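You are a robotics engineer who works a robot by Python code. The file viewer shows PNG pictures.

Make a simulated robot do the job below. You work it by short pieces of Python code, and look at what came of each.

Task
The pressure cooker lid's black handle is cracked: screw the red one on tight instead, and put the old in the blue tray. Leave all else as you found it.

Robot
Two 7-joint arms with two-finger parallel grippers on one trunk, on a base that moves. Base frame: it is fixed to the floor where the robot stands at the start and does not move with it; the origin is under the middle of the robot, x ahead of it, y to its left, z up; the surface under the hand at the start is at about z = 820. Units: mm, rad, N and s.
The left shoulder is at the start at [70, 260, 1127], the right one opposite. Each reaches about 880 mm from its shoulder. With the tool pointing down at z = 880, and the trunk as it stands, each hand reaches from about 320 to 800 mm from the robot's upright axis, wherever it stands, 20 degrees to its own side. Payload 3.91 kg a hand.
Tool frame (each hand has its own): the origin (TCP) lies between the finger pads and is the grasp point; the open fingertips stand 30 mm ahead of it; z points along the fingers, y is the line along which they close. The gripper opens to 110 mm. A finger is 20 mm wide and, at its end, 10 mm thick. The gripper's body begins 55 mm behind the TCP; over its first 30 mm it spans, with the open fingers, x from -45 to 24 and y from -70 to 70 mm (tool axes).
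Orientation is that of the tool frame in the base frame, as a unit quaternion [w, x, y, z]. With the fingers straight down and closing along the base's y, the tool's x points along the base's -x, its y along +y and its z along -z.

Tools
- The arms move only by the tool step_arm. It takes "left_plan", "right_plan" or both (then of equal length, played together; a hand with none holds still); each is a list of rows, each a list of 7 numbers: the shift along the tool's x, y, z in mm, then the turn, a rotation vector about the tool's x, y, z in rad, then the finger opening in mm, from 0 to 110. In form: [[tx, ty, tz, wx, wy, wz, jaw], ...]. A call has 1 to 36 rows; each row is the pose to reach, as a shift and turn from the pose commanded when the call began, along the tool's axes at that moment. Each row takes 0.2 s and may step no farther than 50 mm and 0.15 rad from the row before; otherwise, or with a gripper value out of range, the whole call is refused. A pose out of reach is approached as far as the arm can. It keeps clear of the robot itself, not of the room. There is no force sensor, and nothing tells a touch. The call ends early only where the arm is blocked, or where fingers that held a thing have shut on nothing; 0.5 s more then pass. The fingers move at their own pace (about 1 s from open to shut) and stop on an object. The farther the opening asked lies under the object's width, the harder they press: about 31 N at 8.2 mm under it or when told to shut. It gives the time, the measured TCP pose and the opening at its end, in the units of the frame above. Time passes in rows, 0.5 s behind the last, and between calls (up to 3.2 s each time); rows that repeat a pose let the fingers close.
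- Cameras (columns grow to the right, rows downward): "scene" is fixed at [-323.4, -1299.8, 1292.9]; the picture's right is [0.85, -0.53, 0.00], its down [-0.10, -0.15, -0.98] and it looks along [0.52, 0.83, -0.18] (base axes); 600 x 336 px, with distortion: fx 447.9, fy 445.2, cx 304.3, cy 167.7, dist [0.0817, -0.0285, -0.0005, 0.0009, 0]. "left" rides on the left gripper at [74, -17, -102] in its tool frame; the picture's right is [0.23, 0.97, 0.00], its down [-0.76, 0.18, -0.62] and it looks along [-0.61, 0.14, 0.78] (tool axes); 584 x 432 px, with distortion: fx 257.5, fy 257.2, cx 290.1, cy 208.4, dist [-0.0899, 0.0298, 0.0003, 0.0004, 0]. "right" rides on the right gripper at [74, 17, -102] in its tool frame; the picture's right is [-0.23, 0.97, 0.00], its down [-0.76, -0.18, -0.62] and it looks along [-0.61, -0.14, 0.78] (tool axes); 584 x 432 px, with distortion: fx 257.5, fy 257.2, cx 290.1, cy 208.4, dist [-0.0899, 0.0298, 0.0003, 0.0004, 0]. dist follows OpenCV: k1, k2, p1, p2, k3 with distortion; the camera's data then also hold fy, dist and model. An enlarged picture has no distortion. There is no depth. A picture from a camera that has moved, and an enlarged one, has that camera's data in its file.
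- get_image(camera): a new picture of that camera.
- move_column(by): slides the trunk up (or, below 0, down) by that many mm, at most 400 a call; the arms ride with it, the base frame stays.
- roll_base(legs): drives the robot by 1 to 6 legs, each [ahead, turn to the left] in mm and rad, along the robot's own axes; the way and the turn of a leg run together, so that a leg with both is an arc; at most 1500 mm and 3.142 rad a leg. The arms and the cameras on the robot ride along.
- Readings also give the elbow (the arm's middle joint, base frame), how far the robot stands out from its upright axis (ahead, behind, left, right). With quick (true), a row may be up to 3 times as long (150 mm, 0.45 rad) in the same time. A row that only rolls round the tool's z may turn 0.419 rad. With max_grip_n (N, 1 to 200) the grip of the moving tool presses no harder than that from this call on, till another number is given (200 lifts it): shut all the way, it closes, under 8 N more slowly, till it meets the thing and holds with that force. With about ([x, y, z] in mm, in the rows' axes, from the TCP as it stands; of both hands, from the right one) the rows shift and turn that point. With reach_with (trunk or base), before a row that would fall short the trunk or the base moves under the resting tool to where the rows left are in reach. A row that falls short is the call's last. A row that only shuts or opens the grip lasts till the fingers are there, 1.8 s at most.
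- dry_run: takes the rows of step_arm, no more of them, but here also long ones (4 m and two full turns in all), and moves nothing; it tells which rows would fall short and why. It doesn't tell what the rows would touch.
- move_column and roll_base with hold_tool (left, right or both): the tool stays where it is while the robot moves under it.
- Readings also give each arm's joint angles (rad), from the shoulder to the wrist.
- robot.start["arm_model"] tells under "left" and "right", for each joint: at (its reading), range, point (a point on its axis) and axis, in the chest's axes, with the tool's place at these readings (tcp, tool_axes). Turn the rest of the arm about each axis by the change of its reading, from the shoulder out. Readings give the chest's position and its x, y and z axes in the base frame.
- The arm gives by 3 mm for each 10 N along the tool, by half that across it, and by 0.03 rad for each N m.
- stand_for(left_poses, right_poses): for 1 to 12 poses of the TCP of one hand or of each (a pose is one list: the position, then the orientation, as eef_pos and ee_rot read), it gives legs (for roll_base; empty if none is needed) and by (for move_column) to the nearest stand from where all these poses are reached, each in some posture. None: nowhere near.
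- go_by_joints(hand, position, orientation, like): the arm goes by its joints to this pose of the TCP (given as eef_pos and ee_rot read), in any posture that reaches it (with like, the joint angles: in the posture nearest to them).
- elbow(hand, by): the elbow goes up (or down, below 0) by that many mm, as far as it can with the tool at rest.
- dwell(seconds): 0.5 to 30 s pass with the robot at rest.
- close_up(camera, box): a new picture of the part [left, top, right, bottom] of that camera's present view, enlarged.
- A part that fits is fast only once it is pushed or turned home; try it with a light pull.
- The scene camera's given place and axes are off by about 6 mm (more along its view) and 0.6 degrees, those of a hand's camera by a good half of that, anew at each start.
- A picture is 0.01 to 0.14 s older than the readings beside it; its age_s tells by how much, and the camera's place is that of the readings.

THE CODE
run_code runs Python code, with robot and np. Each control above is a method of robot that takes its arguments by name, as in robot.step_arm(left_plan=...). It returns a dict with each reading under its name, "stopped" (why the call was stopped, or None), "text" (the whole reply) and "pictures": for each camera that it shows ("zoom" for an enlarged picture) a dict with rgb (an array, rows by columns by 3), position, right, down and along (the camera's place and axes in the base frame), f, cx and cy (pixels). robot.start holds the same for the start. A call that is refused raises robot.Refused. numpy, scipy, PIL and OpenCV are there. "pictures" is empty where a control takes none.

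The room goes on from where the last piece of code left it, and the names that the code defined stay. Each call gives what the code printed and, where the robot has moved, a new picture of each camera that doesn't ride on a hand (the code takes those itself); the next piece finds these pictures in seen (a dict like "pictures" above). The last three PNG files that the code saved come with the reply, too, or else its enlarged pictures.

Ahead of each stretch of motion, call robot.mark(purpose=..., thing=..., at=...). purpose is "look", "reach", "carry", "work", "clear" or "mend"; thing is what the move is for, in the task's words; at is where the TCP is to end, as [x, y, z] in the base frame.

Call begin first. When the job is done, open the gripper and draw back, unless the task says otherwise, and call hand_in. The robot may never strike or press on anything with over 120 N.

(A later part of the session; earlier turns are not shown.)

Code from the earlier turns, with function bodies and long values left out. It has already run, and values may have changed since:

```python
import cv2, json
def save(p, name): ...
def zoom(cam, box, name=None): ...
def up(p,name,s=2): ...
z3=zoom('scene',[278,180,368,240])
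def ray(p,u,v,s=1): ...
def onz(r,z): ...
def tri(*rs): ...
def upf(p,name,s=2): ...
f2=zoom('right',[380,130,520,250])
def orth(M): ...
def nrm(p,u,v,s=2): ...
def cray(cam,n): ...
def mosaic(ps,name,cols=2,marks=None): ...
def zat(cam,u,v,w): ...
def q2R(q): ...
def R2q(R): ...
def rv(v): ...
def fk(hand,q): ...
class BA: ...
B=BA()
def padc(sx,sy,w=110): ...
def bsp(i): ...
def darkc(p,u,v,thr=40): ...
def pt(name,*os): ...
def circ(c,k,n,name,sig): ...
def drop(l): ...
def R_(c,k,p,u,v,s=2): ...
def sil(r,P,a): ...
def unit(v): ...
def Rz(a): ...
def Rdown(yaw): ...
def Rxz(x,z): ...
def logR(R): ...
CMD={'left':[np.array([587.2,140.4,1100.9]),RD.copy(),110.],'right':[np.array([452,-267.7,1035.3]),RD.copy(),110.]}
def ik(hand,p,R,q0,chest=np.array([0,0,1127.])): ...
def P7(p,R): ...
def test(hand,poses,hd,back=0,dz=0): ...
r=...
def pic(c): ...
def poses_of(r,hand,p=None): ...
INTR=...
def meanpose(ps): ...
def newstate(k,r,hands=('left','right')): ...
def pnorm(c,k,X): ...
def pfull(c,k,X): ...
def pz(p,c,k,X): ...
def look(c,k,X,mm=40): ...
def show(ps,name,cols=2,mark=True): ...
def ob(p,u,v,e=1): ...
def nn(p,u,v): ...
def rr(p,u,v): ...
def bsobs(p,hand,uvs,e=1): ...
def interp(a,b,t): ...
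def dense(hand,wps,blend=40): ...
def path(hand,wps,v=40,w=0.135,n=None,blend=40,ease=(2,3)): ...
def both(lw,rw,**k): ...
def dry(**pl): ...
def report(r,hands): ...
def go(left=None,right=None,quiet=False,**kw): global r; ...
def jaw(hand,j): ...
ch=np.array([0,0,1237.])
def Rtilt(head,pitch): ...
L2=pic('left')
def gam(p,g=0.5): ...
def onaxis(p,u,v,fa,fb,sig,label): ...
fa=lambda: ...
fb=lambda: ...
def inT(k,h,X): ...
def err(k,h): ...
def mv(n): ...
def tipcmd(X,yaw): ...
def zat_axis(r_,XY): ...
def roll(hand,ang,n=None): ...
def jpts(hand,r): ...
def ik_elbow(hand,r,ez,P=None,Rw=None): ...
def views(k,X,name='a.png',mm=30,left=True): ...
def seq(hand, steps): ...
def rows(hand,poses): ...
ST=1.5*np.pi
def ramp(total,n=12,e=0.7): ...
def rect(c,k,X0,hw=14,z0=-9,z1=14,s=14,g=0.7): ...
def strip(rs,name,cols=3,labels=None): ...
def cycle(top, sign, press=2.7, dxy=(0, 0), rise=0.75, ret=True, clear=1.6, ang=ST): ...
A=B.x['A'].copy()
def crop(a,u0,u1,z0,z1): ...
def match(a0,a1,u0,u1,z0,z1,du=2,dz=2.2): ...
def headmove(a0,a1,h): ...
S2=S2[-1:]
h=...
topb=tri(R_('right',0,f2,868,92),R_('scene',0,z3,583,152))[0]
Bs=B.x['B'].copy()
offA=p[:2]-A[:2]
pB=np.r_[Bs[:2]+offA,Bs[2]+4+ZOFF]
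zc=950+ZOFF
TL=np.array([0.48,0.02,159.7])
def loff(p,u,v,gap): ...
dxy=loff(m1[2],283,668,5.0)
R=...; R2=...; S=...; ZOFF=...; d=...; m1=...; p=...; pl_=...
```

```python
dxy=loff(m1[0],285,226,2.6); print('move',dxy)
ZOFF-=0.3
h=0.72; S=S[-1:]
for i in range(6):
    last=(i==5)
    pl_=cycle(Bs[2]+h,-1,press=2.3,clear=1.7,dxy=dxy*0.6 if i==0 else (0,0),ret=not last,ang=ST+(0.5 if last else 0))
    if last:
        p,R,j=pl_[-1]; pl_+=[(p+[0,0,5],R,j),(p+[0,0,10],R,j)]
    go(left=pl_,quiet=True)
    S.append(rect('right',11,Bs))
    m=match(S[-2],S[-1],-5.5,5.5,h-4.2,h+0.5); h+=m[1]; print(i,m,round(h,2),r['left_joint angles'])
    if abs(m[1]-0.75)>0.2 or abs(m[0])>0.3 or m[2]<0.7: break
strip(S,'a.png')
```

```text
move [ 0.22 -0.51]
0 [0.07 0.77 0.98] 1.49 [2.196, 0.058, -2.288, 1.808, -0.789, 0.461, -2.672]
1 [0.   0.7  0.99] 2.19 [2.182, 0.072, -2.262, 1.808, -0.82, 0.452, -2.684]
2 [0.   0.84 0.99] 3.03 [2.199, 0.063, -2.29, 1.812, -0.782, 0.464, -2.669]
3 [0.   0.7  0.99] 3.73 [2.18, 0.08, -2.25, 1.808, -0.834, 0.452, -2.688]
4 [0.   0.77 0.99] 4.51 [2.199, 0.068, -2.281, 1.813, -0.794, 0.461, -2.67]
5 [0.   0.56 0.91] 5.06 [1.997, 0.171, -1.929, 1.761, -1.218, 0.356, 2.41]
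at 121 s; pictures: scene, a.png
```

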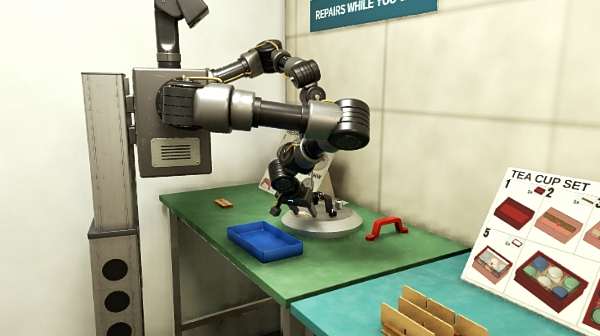

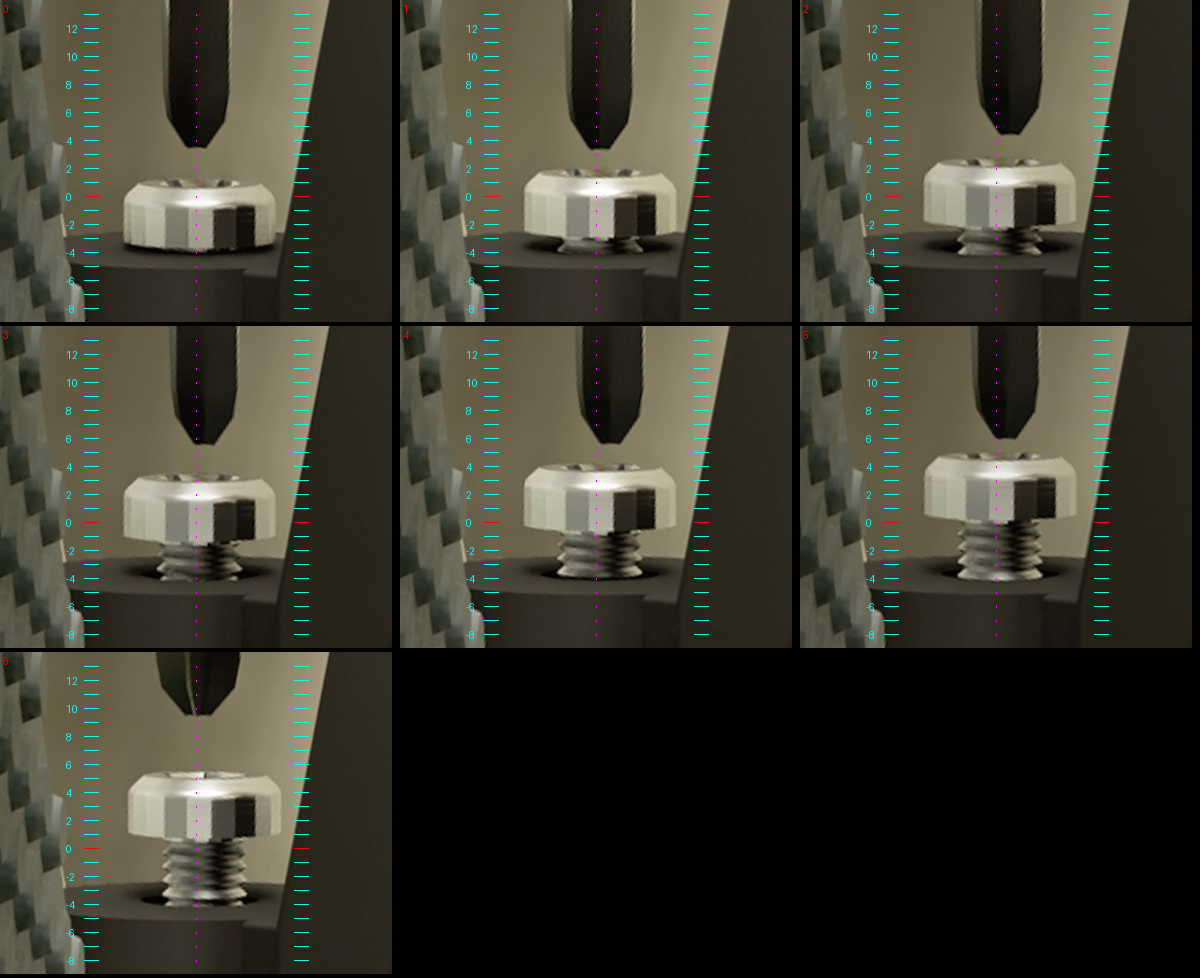

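```python
B.c={}
print([onz(R_('left',2,L2,u,v,1),855).round(0) for u,v in [(64,58),(137,29),(211,169),(151,187)]])
print('block',onz(R_('scene',0,dict(INTR['scene']),224,203,1),826))
Cc=(A+Bs)/2; yawH=np.degrees(np.arctan2(*(Bs-A)[1::-1])); print(Cc,yawH)
RH=Rdown(yawH); pH=np.r_[Cc[:2],929.]
q0=np.array([1.75,0.06,-2.11,1.57,-1.05,0.18,1.37]); Q=Rz(0.2255)
for P in ([265,-172,880],[265,-172,940],[265,-102,864],[265,-242,864],[265,-242,900],[300,-242,930],[265,-102,910],[614.8,-302.1,878],[614.8,-302.1,950],[507,-35,918]):
    print(P,*ik('right',Q@np.array(P),Q@Rdown(0 if P[0]>600 else 90),q0,ch))
pL,RL,_=CMD['left']; pR,RR,_=CMD['right']
pl_=path('left',[(pL+[0,0,18],RL,0),([400,160,1065],RL,0)],v=40,blend=15)
pr_=path('right',[(pR+[-5,0,60],interp(CMD['right'],(pR,RH,0),0.2)[1],56),(pH+[0,0,48],RH,48),(pH,RH,46)],v=25,w=0.13,blend=22,ease=(2,4))
pl_+=[pl_[-1]]*(len(pr_)-len(pl_))
for (p,R,j),l in zip(pr_,pl_): print(p,'f1',p+R@[0,33,30],'f2',p+R@[0,-33,30],'L',l[0])
print(dry(left=pl_,right=pr_))
ex=[(np.array(P,float),Rdown(90),20) for P in ([500,-105,950],[265,-172,935],[265,-172,880],[265,-242,864],[265,-242,900],[300,-242,930],[507,-35,930])]
print(dry(left=pl_+[pl_[-1]]*len(ex),right=pr_+ex))
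```

```text
[array([184., -65., 855.]), array([309., -63., 855.]), array([ 319., -292.,  855.]), array([ 187., -299.,  855.])]
block [318.08 299.83 826.  ]
[ 501.68 -105.25  886.88] 85.53880733986162
[265, -172, 880] [ 1.68  0.03 -2.18  2.39 -1.05 -0.34  2.01] 0.0023948721742606573
[265, -172, 940] [ 1.86  0.04 -2.09  2.49 -1.02 -0.2   2.09] 0.002476197910559682
[265, -102, 864] [ 1.63 -0.16 -2.12  2.25 -1.08 -0.3   2.1 ] 0.002320408800967143
[265, -242, 864] [ 1.65  0.27 -2.26  2.41 -1.03 -0.42  1.77] 0.002063748894634684
[265, -242, 900] [ 1.75  0.26 -2.23  2.48 -1.03 -0.34  1.84] 0.00215703272744576
[300, -242, 930] [ 1.84  0.31 -2.16  2.41 -1.04 -0.18  1.75] 0.0016944982528948455
[265, -102, 910] [ 1.76 -0.16 -2.05  2.33 -1.07 -0.2   2.17] 0.002428668766055608
[614.8, -302.1, 878] [ 1.54  0.01 -2.1   0.68 -1.19  0.38  2.09] 0.0034065364633022455
[614.8, -302.1, 950] [ 1.67  0.05 -2.05  0.79 -1.29  0.4   2.12] 0.002088952504458989
[507, -35, 918] [ 1.73 -0.29 -2.08  1.28 -1.07  0.3   1.38] 0.0009926513042268401
[ 415.7  -125.87  897.2 ] f1 [416.39 -87.13 875.11] f2 [ 450.39 -143.69  875.57] L [ 506.97  -36.06 1064.54]
[ 414.27 -125.87  914.41] f1 [412.38 -88.04 890.85] f2 [ 449.34 -142.69  892.6 ] L [ 495.99  -15.94 1072.56]
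[ 413.12 -125.7   937.16] f1 [407.6  -89.51 911.69] f2 [ 448.64 -141.09  915.01] L [ 478.54   16.05 1071.19]
[ 419.1  -124.13  950.28] f1 [409.3  -90.39 922.81] f2 [ 455.   -137.77  927.6 ] L [ 461.08   48.04 1069.81]
[ 428.75 -121.87  956.29] f1 [414.85 -91.08 927.17] f2 [ 464.84 -133.78  932.95] L [ 443.63   80.03 1068.44]
[ 439.82 -119.34  959.54] f1 [422.03 -91.97 929.16] f2 [ 475.92 -129.56  935.43] L [ 426.18  112.02 1067.06]
[ 450.95 -116.81  962.68] f1 [429.57 -93.26 931.43] f2 [ 486.87 -125.4   937.69] L [ 411.64  138.67 1065.92]
[ 462.08 -114.27  965.82] f1 [437.43 -94.9  934.11] f2 [ 497.64 -121.32  939.85] L [ 402.91  154.67 1065.23]
[ 473.21 -111.74  968.97] f1 [445.68 -96.84 937.2 ] f2 [ 508.23 -117.35  941.93] L [ 400.  160. 1065.]
[ 484.33 -109.2   971.95] f1 [454.34 -99.01 940.56] f2 [ 518.65 -113.51  943.79] L [ 400.  160. 1065.]
[ 495.46 -106.67  970.79] f1 [ 463.47 -101.34  940.18] f2 [ 528.91 -109.81  941.46] L [ 400.  160. 1065.]
[ 501.68 -105.25  954.91] f1 [ 468.78 -102.69  924.91] f2 [ 534.58 -107.82  924.91] L [ 400.  160. 1065.]
[ 501.68 -105.25  940.52] f1 [ 468.78 -102.69  910.52] f2 [ 534.58 -107.82  910.52] L [ 400.  160. 1065.]
[ 501.68 -105.25  931.88] f1 [ 468.78 -102.69  901.88] f2 [ 534.58 -107.82  901.88] L [ 400.  160. 1065.]
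[ 501.68 -105.25  929.  ] f1 [ 468.78 -102.69  899.  ] f2 [ 534.58 -107.82  899.  ] L [ 400.  160. 1065.]
every row is in reach
every row is in reach
at 121 s; pictures: scene
```

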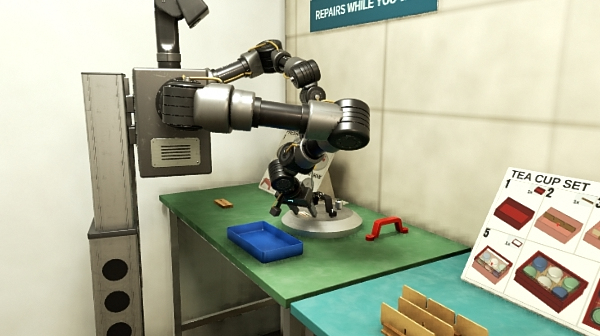

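```python
pr_=path('right',[(pR+[-5,0,72],interp(CMD['right'],(pR,RH,0),0.2)[1],56),(pH+[0,0,58],RH,48),(pH,RH,46)],v=27,w=0.13,blend=24,ease=(2,4))
pl_=path('left',[(pL+[0,0,18],RL,0),([400,160,1065],RL,0)],v=40,blend=15); pl_+=[pl_[-1]]*(len(pr_)-len(pl_))
d=dry(left=pl_,right=pr_); print(d)
if d.startswith('every'):
    robot.mark(purpose='reach',thing='black handle',at=[float(a) for a in pH.round(0)])
    go(left=pl_,right=pr_)
    newstate(14,r)
    mosaic([pic('left'),pic('right')],'a.png')
    m1=[gam(look('right',14,A+[0,0,5],35),.7),gam(look('right',14,Cc+[0,0,39],80),.7),look('scene',14,Cc+[0,0,20],170),gam(look('left',14,Bs,40),.7)]; show(m1,'b.png')
```

```text
every row is in reach
left pos [401.1, 159.7, 1064.7] err [ 1.1 -0.3 -0.3] rot err [7. 5. 1.] w 29.2 q [2.445, 0.499, -2.421, 2.508, -0.796, 0.208, 2.594]
right pos [501.3, -105.2, 928.5] err [-0.38  0.05 -0.5 ] rot err [-1. -1.  0.] w 46.8 q [1.822, -0.127, -2.168, 1.499, -0.956, 0.29, 1.494]
t 124.3 chest [1.2, 0.7, 1237.9] stopped None
state 14 left [ 400.67  160.44 1066.03] minus cmd [0.67 0.44 1.03] [6.98 4.92 2.14]
state 14 right [ 501.73 -104.39  929.53] minus cmd [0.05 0.86 0.53] [-0.03 -1.15 -0.56]
b.png 0 right pred 293.3 222.9 f 1741.2
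b.png 1 right pred 890.8 219.1 f 944.3
b.png 2 scene pred 303.7 604.1 f 5094.6
b.png 3 left pred 893.1 658.8 f 3723.1
at 124 s; pictures: scene, a.png, b.png
```

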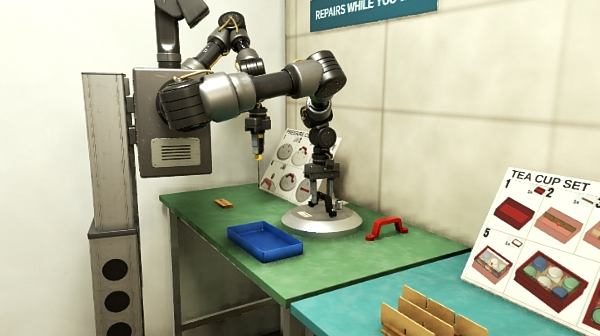

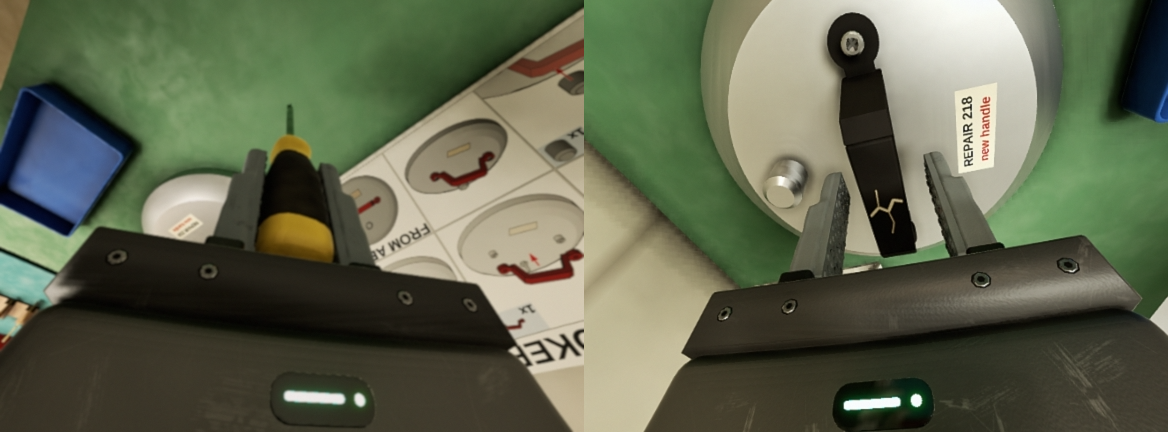

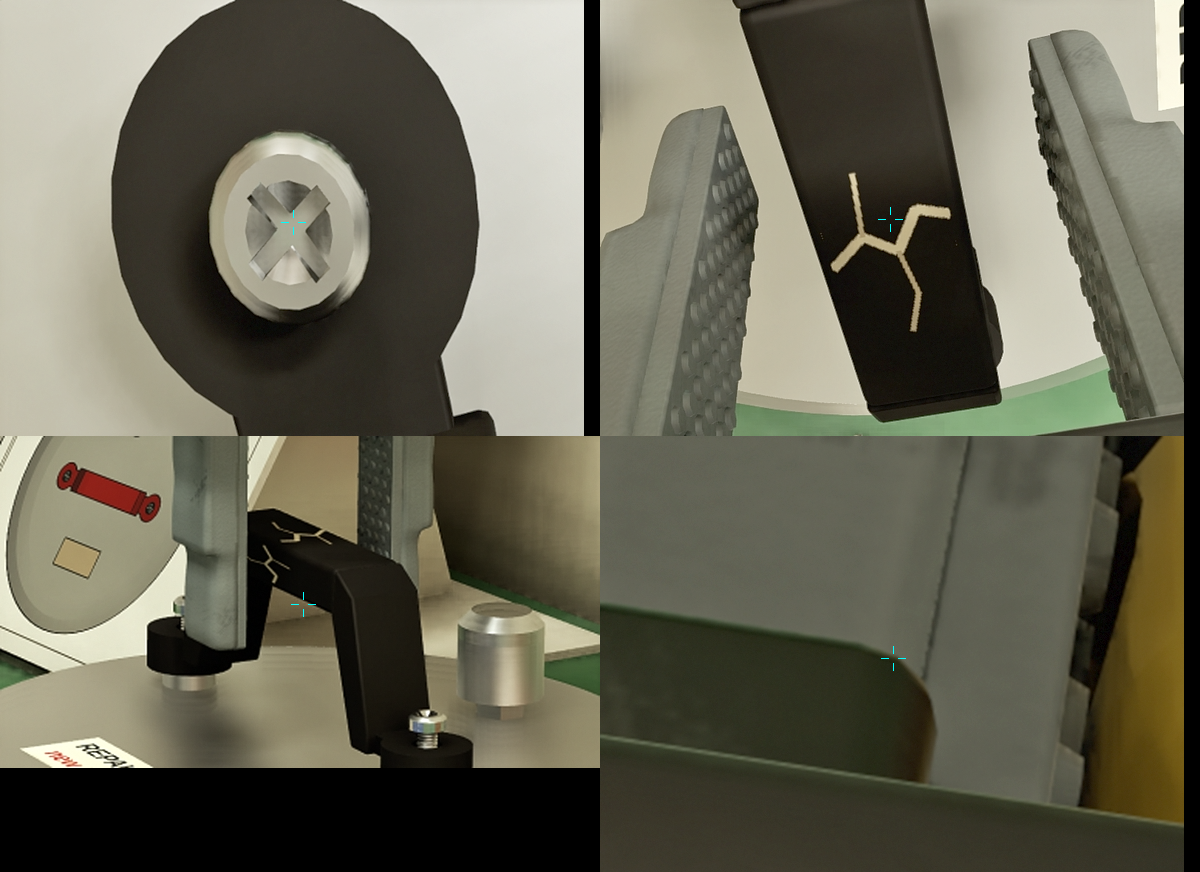

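```python
def tool_xy(p,u,v,z): return onz(cray(B.mount(p['c']),nn(p,u,v)),z)
print('foot A in tool',tool_xy(m1[0],295.5,205,46.8),'bar edges',[tool_xy(m1[1],u,v,3.1) for u,v in [(740,15),(868,405),(925,0),(1000,390)]])
m2=[look('right',14,n,30) for n in ('lab1','lab3','lab2','valve')]; show(m2,'a.png')
footA14=m1[0]
go(right=jaw('right',0))
robot.mark(purpose='carry',thing='black handle',at=[265.,-172.,881.])
go(right=seq('right',[(1.5,0),(4,0),(7,0),(10.5,0),(14,0),(18,0)]))
newstate(15,r,('right',))
m1=[gam(look('right',15,A+[0,0,18],35),.7),look('scene',15,A+[0,0,5],50),look('scene',15,Cc+[0,0,0],300),look('scene',15,Bs+[0,0,5],50)]; show(m1,'b.png')
```

```text
foot A in tool [71.23 -0.34 46.8 ] bar edges [array([ 35.21, -11.24,   3.1 ]), array([-35.23, -11.28,   3.1 ]), array([31.96, 10.48,  3.1 ]), array([-36.76,  10.23,   3.1 ])]
a.png 0 right pred 290.1 224.5 f 2769.9
a.png 1 right pred 886.0 216.2 f 3436.1
a.png 2 right pred 284.3 655.1 f 3536.6
a.png 3 right pred 890.5 653.5 f 3080.0
right pos [501.3, -105.7, 928.4] err [-0.38 -0.45 -0.6 ] rot err [-1. -1.  0.] w 21.2 q [1.822, -0.127, -2.169, 1.499, -0.956, 0.29, 1.492]
t 125.3 chest [1.1, 0.9, 1237.8] stopped None
right pos [501.1, -105.4, 947.8] err [-0.58 -0.15  0.8 ] rot err [-1. -1.  0.] w 21.2 q [1.854, -0.117, -2.147, 1.517, -0.976, 0.311, 1.497]
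t 126.9 chest [1.2, 0.9, 1237.8] stopped None
state 15 right [ 501.32 -105.18  947.27] minus cmd [-0.36  0.08  0.27] [-1.57 -0.94  0.28]
b.png 0 right pred 293.4 220.9 f 1837.2
b.png 1 scene pred 894.5 161.8 f 7014.8
b.png 2 scene pred 298.5 601.7 f 2904.3
b.png 3 scene pred 895.8 597.3 f 7014.8
at 127 s; pictures: scene, a.png, b.png
```

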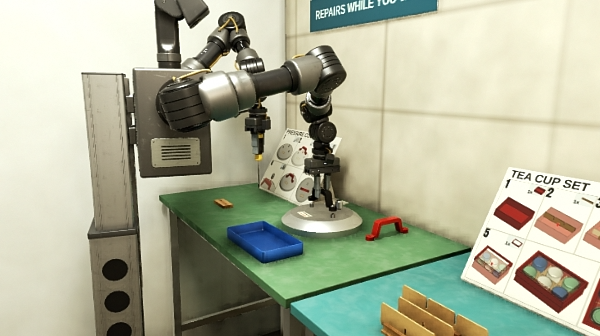

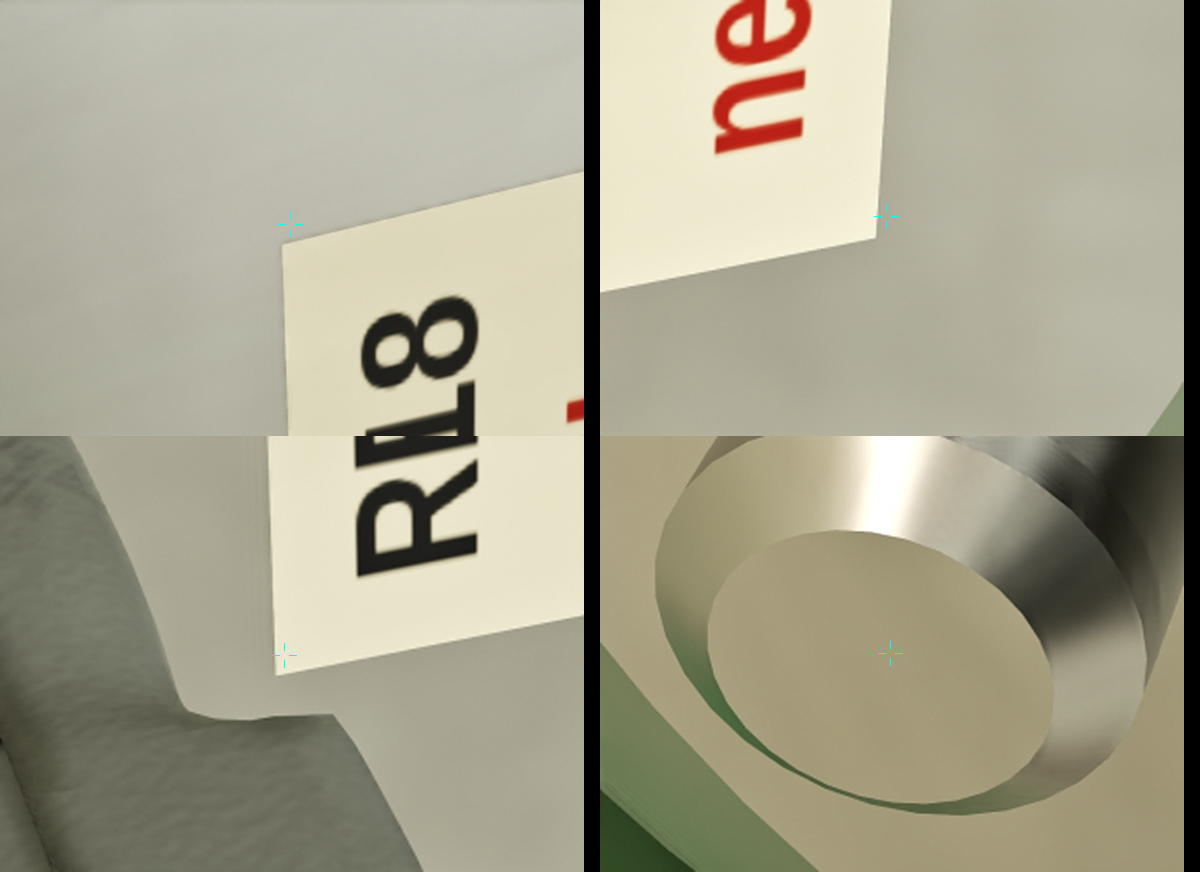

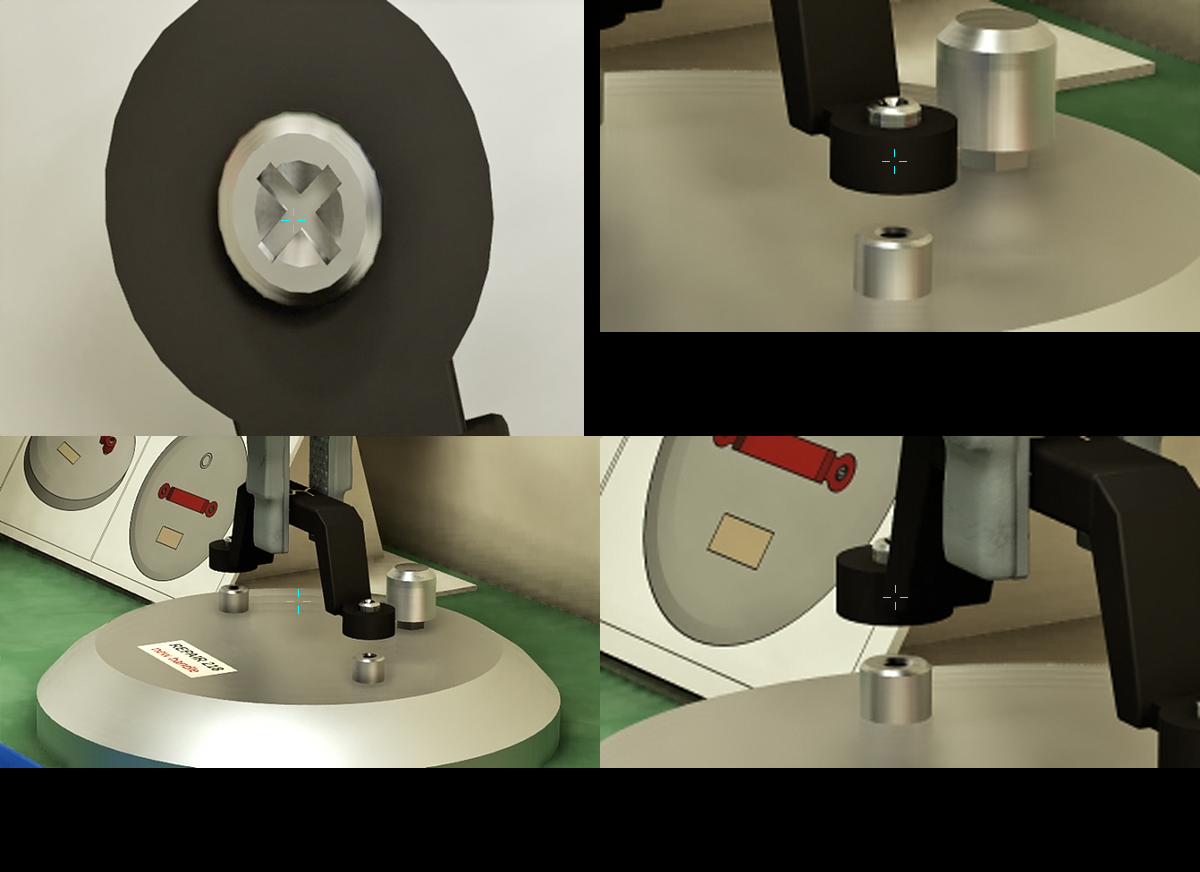

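```python
bossA_s,bossB_s=m1[1],m1[3]
pt('lab1',ob(m2[0],282,244,1)); pt('lab3',ob(m2[1],876,238,1)); pt('lab2',ob(m2[2],275,675,1)); pt('valve',ob(m2[3],881,665,3))
B.see('footA14','right',14,nn(footA14,295.5,205),lambda:B.x['A']-[0,0,4.2],3/footA14['f'])
RT=Rdown(90); pT=np.array([264,-178,880.8])
pr_=path('right',[([492,-108,955],RH,0),([268,-177,936],RT,0),(pT+[0,0,4],RT,0)],v=28,blend=25,ease=(3,4))+[(pT+[0,0,1.5],RT,0),(pT,RT,0)]
d=dry(right=pr_); print(d)
if d.startswith('every'):
    go(right=pr_)
    newstate(16,r)
    m1=[gam(look('right',16,[264,-248,838],35),.7),gam(look('left',16,[264,-108,835],60),.7),look('scene',16,[264,-178,850],200),pic('right')]; show(m1,'b.png')
```

```text
every row is in reach
right pos [264.1, -178.7, 880.2] err [ 0.1 -0.7 -0.6] rot err [0. 3. 3.] w 21.2 q [1.717, 0.028, -2.218, 2.402, -0.998, -0.342, 1.993]
t 130.3 chest [-0.1, 0.3, 1236.2] stopped None
state 16 left [ 400.07  160.35 1065.76] minus cmd [0.07 0.35 0.76] [7.19 5.03 2.18]
state 16 right [ 263.83 -178.05  881.38] minus cmd [-0.17 -0.05  0.58] [-0.67  4.18  2.16]
b.png 0 right pred 292.2 219.3 f 1839.9
b.png 1 left pred 891.8 224.3 f 3057.7
b.png 2 scene pred 295.8 598.9 f 3905.5
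at 130 s; pictures: scene, b.png
```

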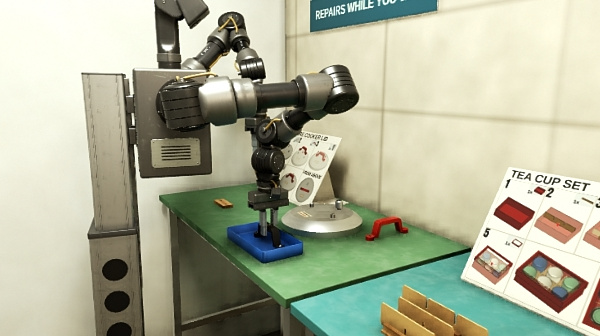

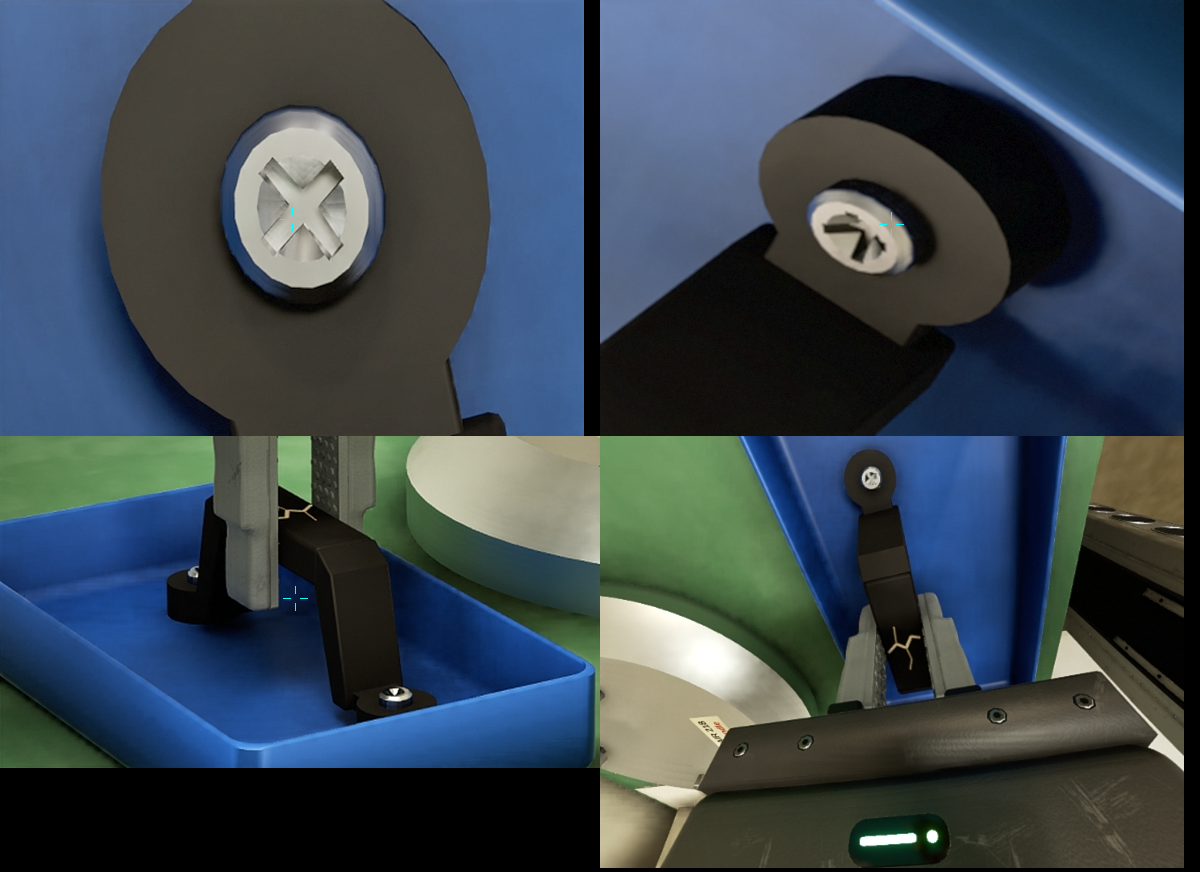

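```python
B.solve(); B.pr('Cright','Cscene','A','B','r1','r2')
r1,r2=B.x['r1'].copy(),B.x['r2'].copy(); yawR=np.degrees(np.arctan2(*(r2-r1)[1::-1])); RRd=Rdown(yawR); pRd=(r1+r2)/2+[0,0,46.4]; print(pRd,yawR)
robot.mark(purpose='clear',thing='black handle',at=[268.,-179.,935.])
go(right=jaw('right',42))
pr_=path('right',[([265,-178,936],RT,42),(pRd+[0,0,58],RRd,48),(pRd,RRd,46)],v=35,blend=20,ease=(2,4))
d=dry(right=pr_); print(d,len(pr_))
if d.startswith('every'):
    robot.mark(purpose='reach',thing='red handle',at=[float(a) for a in pRd.round(0)])
    go(right=pr_)
    newstate(17,r)
    m1=[look('right',17,'r1',35),look('right',17,pRd-[0,0,3],90),look('scene',17,pRd-[0,0,20],170),look('scene',17,[264,-178,850],200)]; show(m1,'b.png')
    m2=[look('scene',17,[264,-249,839],50),look('scene',17,[264,-109,839],50),gam(look('left',17,[264,-109,839],40),.7),look('scene',17,Cc-[0,0,10],170)]; show(m2,'a.png')
```

```text
chi2 130.2 dof 211
  res circlidright0 -2.883351156879352
  res footA14 [0.26 4.24]
Cright [ 5.51 -5.35  0.5   6.33  0.42  7.34] +- [0.22 0.06 0.44 0.9  0.54 0.31]
Cscene [ 9.29  2.34  1.11 -9.22 -0.57 -4.21] +- [1.46 1.4  1.25 0.76 0.79 0.84]
A [ 496.25 -174.98  886.98] +- [0.19 0.19 0.41]
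B [507.18 -35.49 886.9 ] +- [0.21 0.25 0.42]
r1 [ 544.79 -301.22  832.1 ] +- [0.24 0.25 0.45]
r2 [ 684.68 -302.54  832.1 ] +- [0.32 0.35 0.46]
[ 614.74 -301.88  878.5 ] -0.541670219345832
right pos [263.8, -178.4, 880.3] err [-0.2 -0.4 -0.5] rot err [-1. -1.  3.] w 42.4 q [1.712, 0.023, -2.222, 2.4, -1.002, -0.354, 1.997]
t 131.1 chest [0.1, 0.5, 1236.0] stopped None
every row is in reach 18
right pos [615.3, -302.7, 877.8] err [ 0.56 -0.82 -0.7 ] rot err [-2. -2. -1.] w 45.4 q [1.574, 0.019, -2.208, 0.761, -1.101, 0.445, 2.206]
t 135.4 chest [0.6, -0.8, 1237.0] stopped None
state 17 left [ 400.48  160.   1065.86] minus cmd [ 0.48 -0.    0.86] [7.02 5.22 2.21]
state 17 right [ 615.09 -302.46  878.81] minus cmd [ 0.36 -0.58  0.31] [-1.41 -1.08 -1.65]
b.png 0 right pred 292.5 222.9 f 1869.8
b.png 1 right pred 889.8 218.8 f 839.4
b.png 2 scene pred 301.0 601.5 f 4928.2
b.png 3 scene pred 895.6 599.6 f 3905.5
a.png 0 scene pred 304.6 168.7 f 7014.8
a.png 1 scene pred 902.1 168.5 f 7014.8
a.png 2 left pred 289.9 652.0 f 3723.1
a.png 3 scene pred 902.6 600.4 f 5094.6
at 135 s; pictures: scene, b.png, a.png
```

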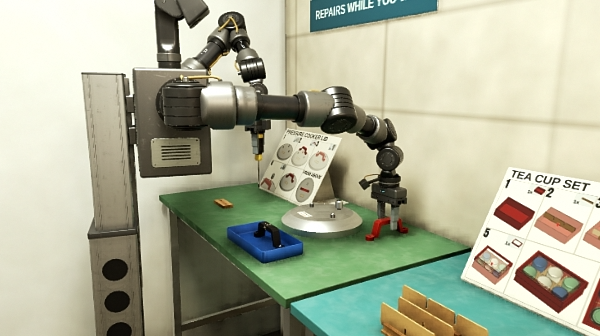

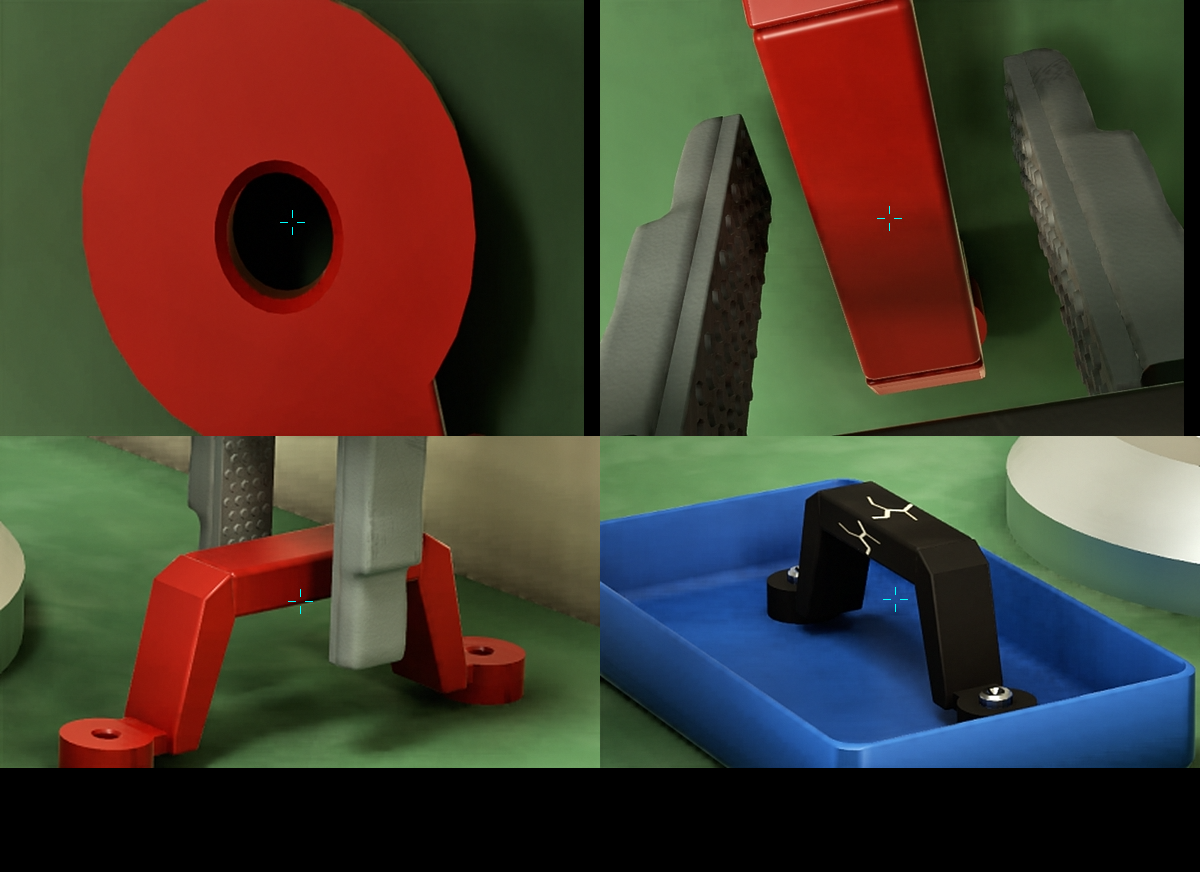

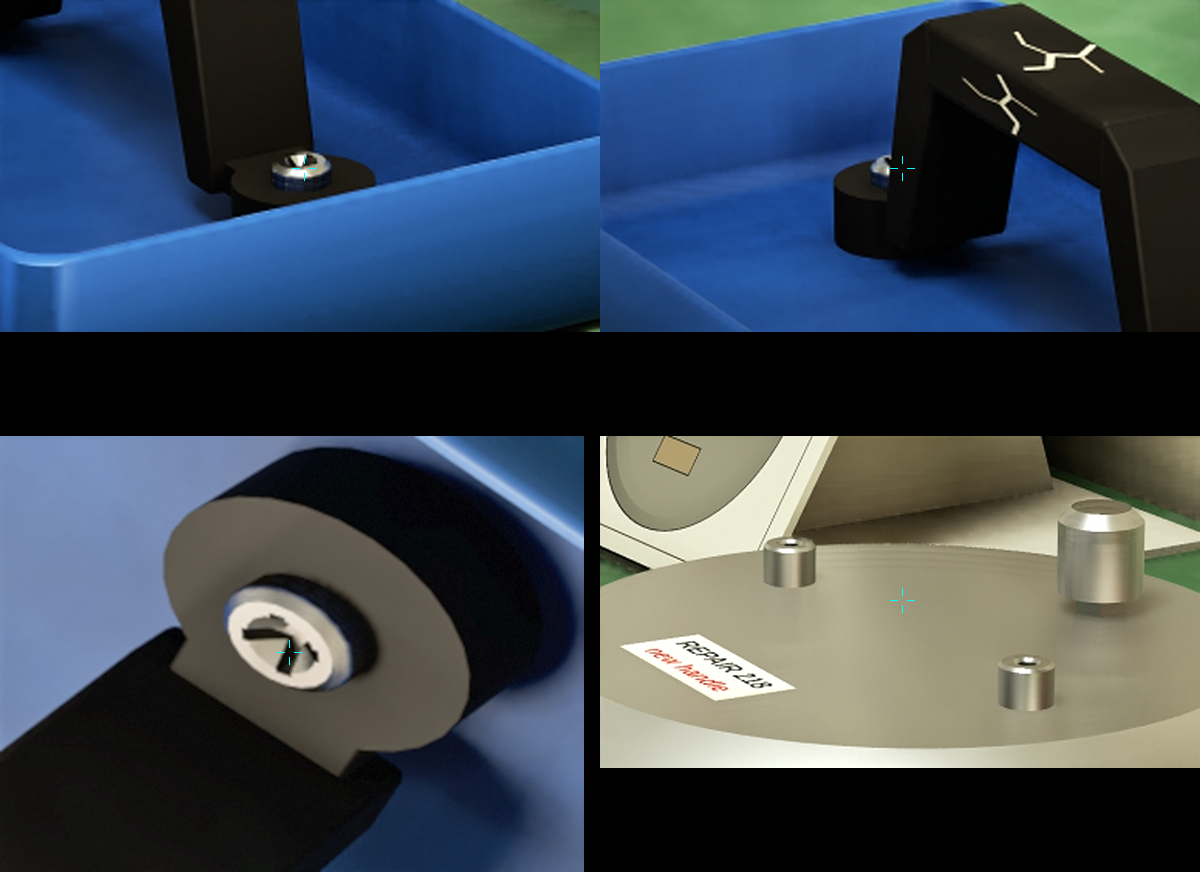

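```python
tr17=m2; drop('footA14'); pt('r1',ob(m1[0],279,236.5,1))
go(right=jaw('right',0))
m1=[look('right',17,'r1',35),look('right',17,pRd-[0,0,3],90)]; show(m1,'a.png')
B.solve(); B.pr('Cright','Cscene','A','B','r1','P17right','P14right')
A=B.x['A'].copy(); Bs=B.x['B'].copy(); Cc=(A+Bs)/2; yawH=np.degrees(np.arctan2(*(Bs-A)[1::-1])); RH=Rdown(yawH)
print('r1 in tool',inT(17,'right',B.x['r1']),'A in tool14',inT(14,'right',A),inT(14,'right',Bs), 'pose14',B.pose(14,'right')[0])
dx=inT(14,'right',A)[0]-inT(17,'right',B.x['r1'])[0]; dy=(inT(14,'right',A)[1]+inT(14,'right',Bs)[1])/2
pHov=np.r_[pH[:2],939.5]+RH@[dx,dy,0]; print(pHov)
pr_=path('right',[(pRd+[0,0,30],RRd,0),(pRd+[-25,45,85],interp((pRd,RRd,0),(pRd,RH,0),0.2)[1],0),(pHov+[0,0,36],RH,0),(pHov,RH,0)],v=26,w=0.125,blend=18,ease=(3,4))
for p,R,j in pr_: print(p,'feet',p+R@[70,0,58.5],p+R@[-70,0,58.5])
print(dry(right=pr_))
```

```text
right pos [615.8, -302.6, 877.8] err [ 1.06 -0.72 -0.7 ] rot err [-2. -2. -1.] w 21.2 q [1.573, 0.014, -2.211, 0.754, -1.101, 0.449, 2.204]
t 136.4 chest [0.5, -0.7, 1237.0] stopped None
a.png 0 right pred 292.5 222.9 f 1869.8
a.png 1 right pred 889.8 218.8 f 839.4
chi2 106.4 dof 211
  res circlidright0 -2.856138853287349
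Cright [ 5.67 -5.31  0.34  5.98  0.28  7.44] +- [0.21 0.06 0.44 0.9  0.54 0.31]
Cscene [ 8.47  1.67  1.35 -9.22 -0.35 -4.44] +- [1.45 1.36 1.25 0.76 0.79 0.84]
A [ 496.29 -175.02  886.95] +- [0.19 0.18 0.41]
B [507.2  -35.46 886.87] +- [0.21 0.24 0.42]
r1 [ 544.88 -301.42  832.03] +- [0.23 0.23 0.45]
P17right [-0.32  0.85 -0.09  0.16  0.03 -0.24] +- [0.25 0.25 0.6  1.2  1.2  1.19]
P14right [-0.63 -0.53 -0.45 -0.6  -0.52  1.18] +- [0.21 0.25 0.28 1.15 1.13 0.93]
r1 in tool [69.95 -0.54 46.61] A in tool14 [70.25 -0.55 42.17] [-69.74  -0.64  42.18] pose14 [ 501.1  -104.91  929.08]
[ 502.25 -105.6   939.5 ]
[ 614.74 -301.88  882.56] feet [ 544.74 -301.21  824.06] [ 684.73 -302.54  824.06]
[ 614.72 -301.85  894.73] feet [ 544.73 -301.2   836.23] [ 684.72 -302.5   836.23]
[ 611.74 -296.48  913.8 ] feet [ 541.77 -298.34  855.3 ] [ 681.72 -294.63  855.3 ]
[ 603.99 -282.54  932.13] feet [ 534.49 -290.9   873.63] [ 673.49 -274.18  873.63]
[ 595.92 -268.    949.9 ] feet [ 527.55 -283.05  891.4 ] [ 664.28 -252.95  891.4 ]
[ 586.98 -252.17  962.19] feet [ 520.77 -274.87  903.69] [ 653.2  -229.48  903.69]
[ 578.36 -237.21  965.06] feet [ 515.25 -267.48  906.56] [ 641.48 -206.94  906.56]
[ 569.84 -222.48  966.23] feet [ 510.69 -259.92  907.73] [ 628.99 -185.04  907.73]
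[ 561.32 -207.75  967.4 ] feet [ 506.95 -251.84  908.9 ] [ 615.7  -163.67  908.9 ]
[ 552.81 -193.02  968.56] feet [ 503.95 -243.15  910.06] [ 601.66 -142.89  910.06]
[ 544.29 -178.29  969.73] feet [ 501.62 -233.79  911.23] [ 586.95 -122.8   911.23]
[ 535.77 -163.56  970.9 ] feet [ 499.87 -223.66  912.4 ] [ 571.66 -103.47  912.4 ]
[ 527.25 -148.83  972.07] feet [ 498.62 -212.71  913.57] [555.88 -84.96 913.57]
[ 518.73 -134.1   973.24] feet [ 497.75 -200.89  914.74] [539.71 -67.32 914.74]
[ 510.21 -119.38  974.34] feet [ 497.17 -188.15  915.84] [523.25 -50.6  915.84]
[ 503.08 -107.05  966.66] feet [ 496.83 -176.77  908.16] [509.34 -37.33 908.16]
[ 502.25 -105.6   951.67] feet [ 496.8  -175.39  893.17] [507.7  -35.82 893.17]
[ 502.25 -105.6   942.54] feet [ 496.8  -175.39  884.04] [507.7  -35.82 884.04]
[ 502.25 -105.6   939.5 ] feet [ 496.8  -175.39  881.  ] [507.7  -35.82 881.  ]
every row is in reach
at 136 s; pictures: scene, a.png
```

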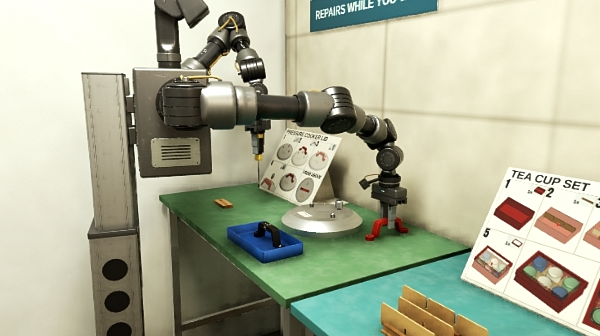

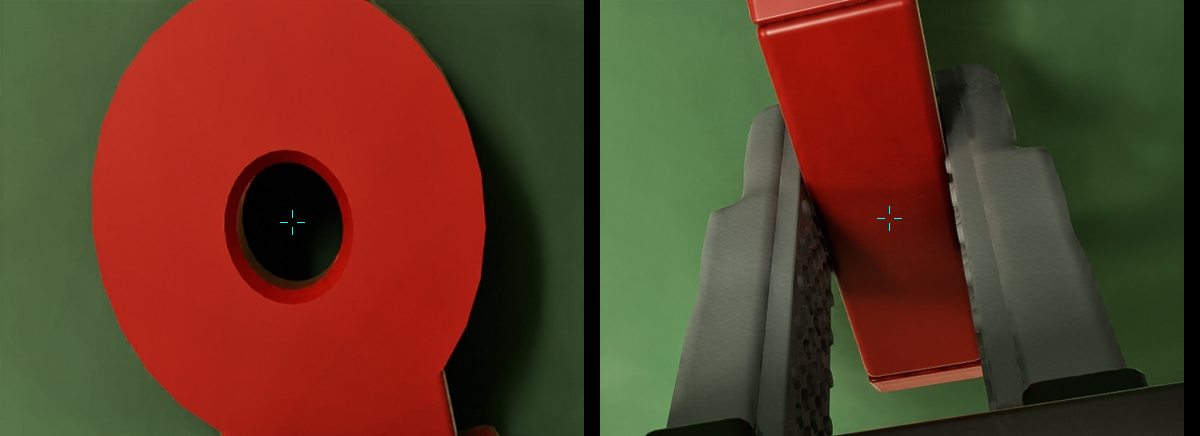

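```python
h1=tool_xy(m1[0],289,227,46.6); print(h1)
pHov=np.r_[pH[:2],939.5]+RH@[70.25-h1[0],-0.6-h1[1],0]; print(pHov)
pr_=path('right',[(pRd+[0,0,30],RRd,0),(pRd+[-25,45,91],interp((pRd,RRd,0),(pRd,RH,0),0.2)[1],0),(pHov+[0,0,40],RH,0),(pHov,RH,0)],v=26,w=0.125,blend=18,ease=(3,4))
robot.mark(purpose='carry',thing='red handle',at=[502.,-105.,929.])
go(right=pr_)
newstate(18,r,('right',))
m1=[gam(look('right',18,A+[0,0,6],35),.6),look('scene',18,A,50),look('right',18,'lab1',30),look('scene',18,Bs,50)]; show(m1,'a.png')
m2=[look('right',18,n,30) for n in ('lab3','valve')]; show(m2,'b.png')
```

```text
[70.3   0.24 46.6 ]
[ 502.52 -105.27  939.5 ]
right pos [500.7, -104.6, 939.9] err [-1.82  0.67  0.4 ] rot err [-1. -1. -3.] w 21.2 q [1.831, -0.119, -2.138, 1.499, -0.991, 0.298, 1.487]
t 140.6 chest [0.5, -0.1, 1236.2] stopped None
state 18 right [ 501.52 -104.68  939.28] minus cmd [-1.    0.59 -0.22] [-2.31  0.53 -3.64]
a.png 0 right pred 291.8 220.5 f 1869.8
a.png 1 scene pred 894.1 169.4 f 7014.8
a.png 2 right pred 288.8 661.2 f 2923.4
a.png 3 scene pred 895.6 602.6 f 7014.8
b.png 0 right pred 291.5 220.6 f 3529.2
b.png 1 right pred 889.7 224.8 f 3220.5
at 141 s; pictures: scene, a.png, b.png
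```

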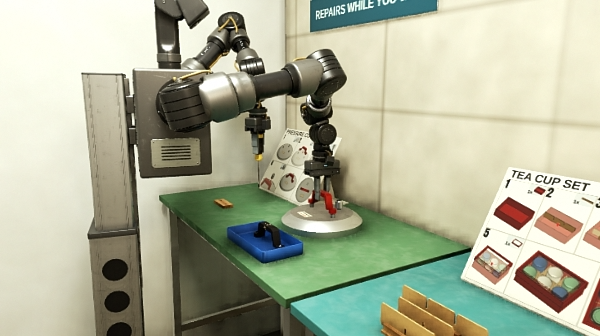

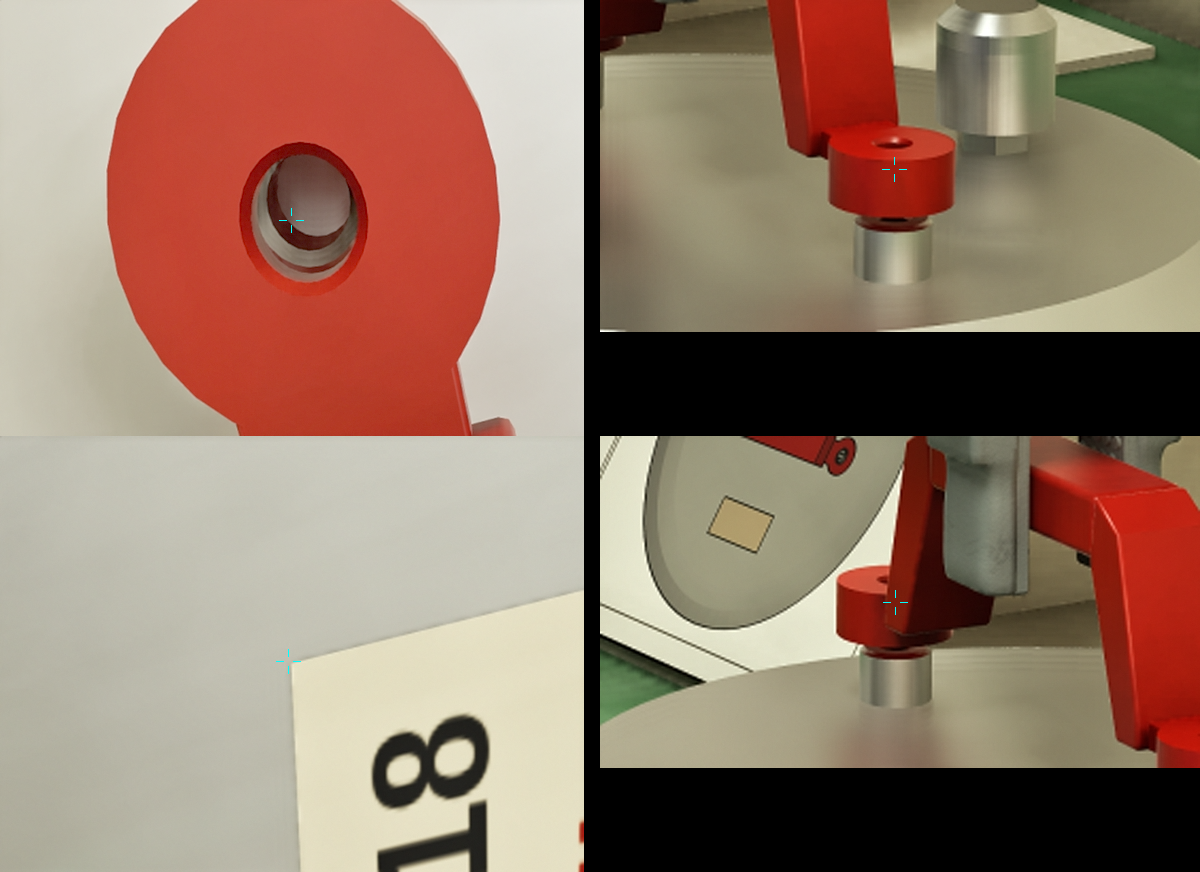

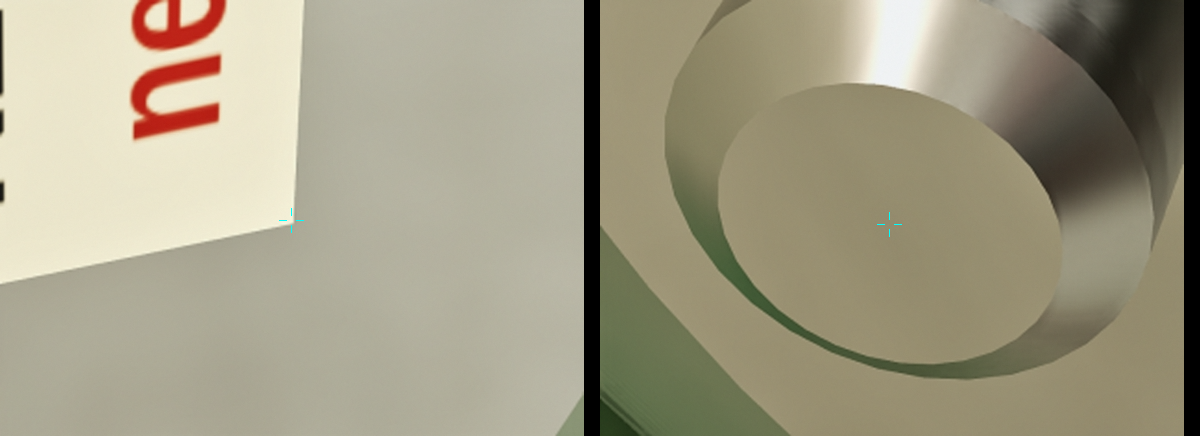

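```python
p=CMD['right'][0]+[0.55,0.1,0]
go(right=[(np.r_[p[:2],z],RH,0) for z in (938,936,934,932,930,928.5,927.3)])
newstate(19,r,('right',))
m1=[gam(look('right',19,A-[0,0,4.2],35),.6),look('scene',19,A,50),look('right',19,'lab1',30),look('scene',19,Bs,50)]; show(m1,'a.png')
```

```text
right pos [502.3, -105.7, 929.0] err [-0.77 -0.53  1.7 ] rot err [-0. -3. -6.] w 21.2 q [1.81, -0.122, -2.145, 1.484, -0.986, 0.286, 1.478]
t 142.1 chest [-0.5, -1.1, 1235.8] stopped None
state 19 right [ 502.52 -105.16  929.11] minus cmd [-0.55  0.02  1.81] [-0.44 -1.41 -5.02]
a.png 0 right pred 292.6 221.6 f 1869.8
a.png 1 scene pred 894.1 169.4 f 7014.8
a.png 2 right pred 287.8 659.3 f 2769.9
a.png 3 scene pred 895.6 602.6 f 7014.8
at 142 s; pictures: scene, a.png
```

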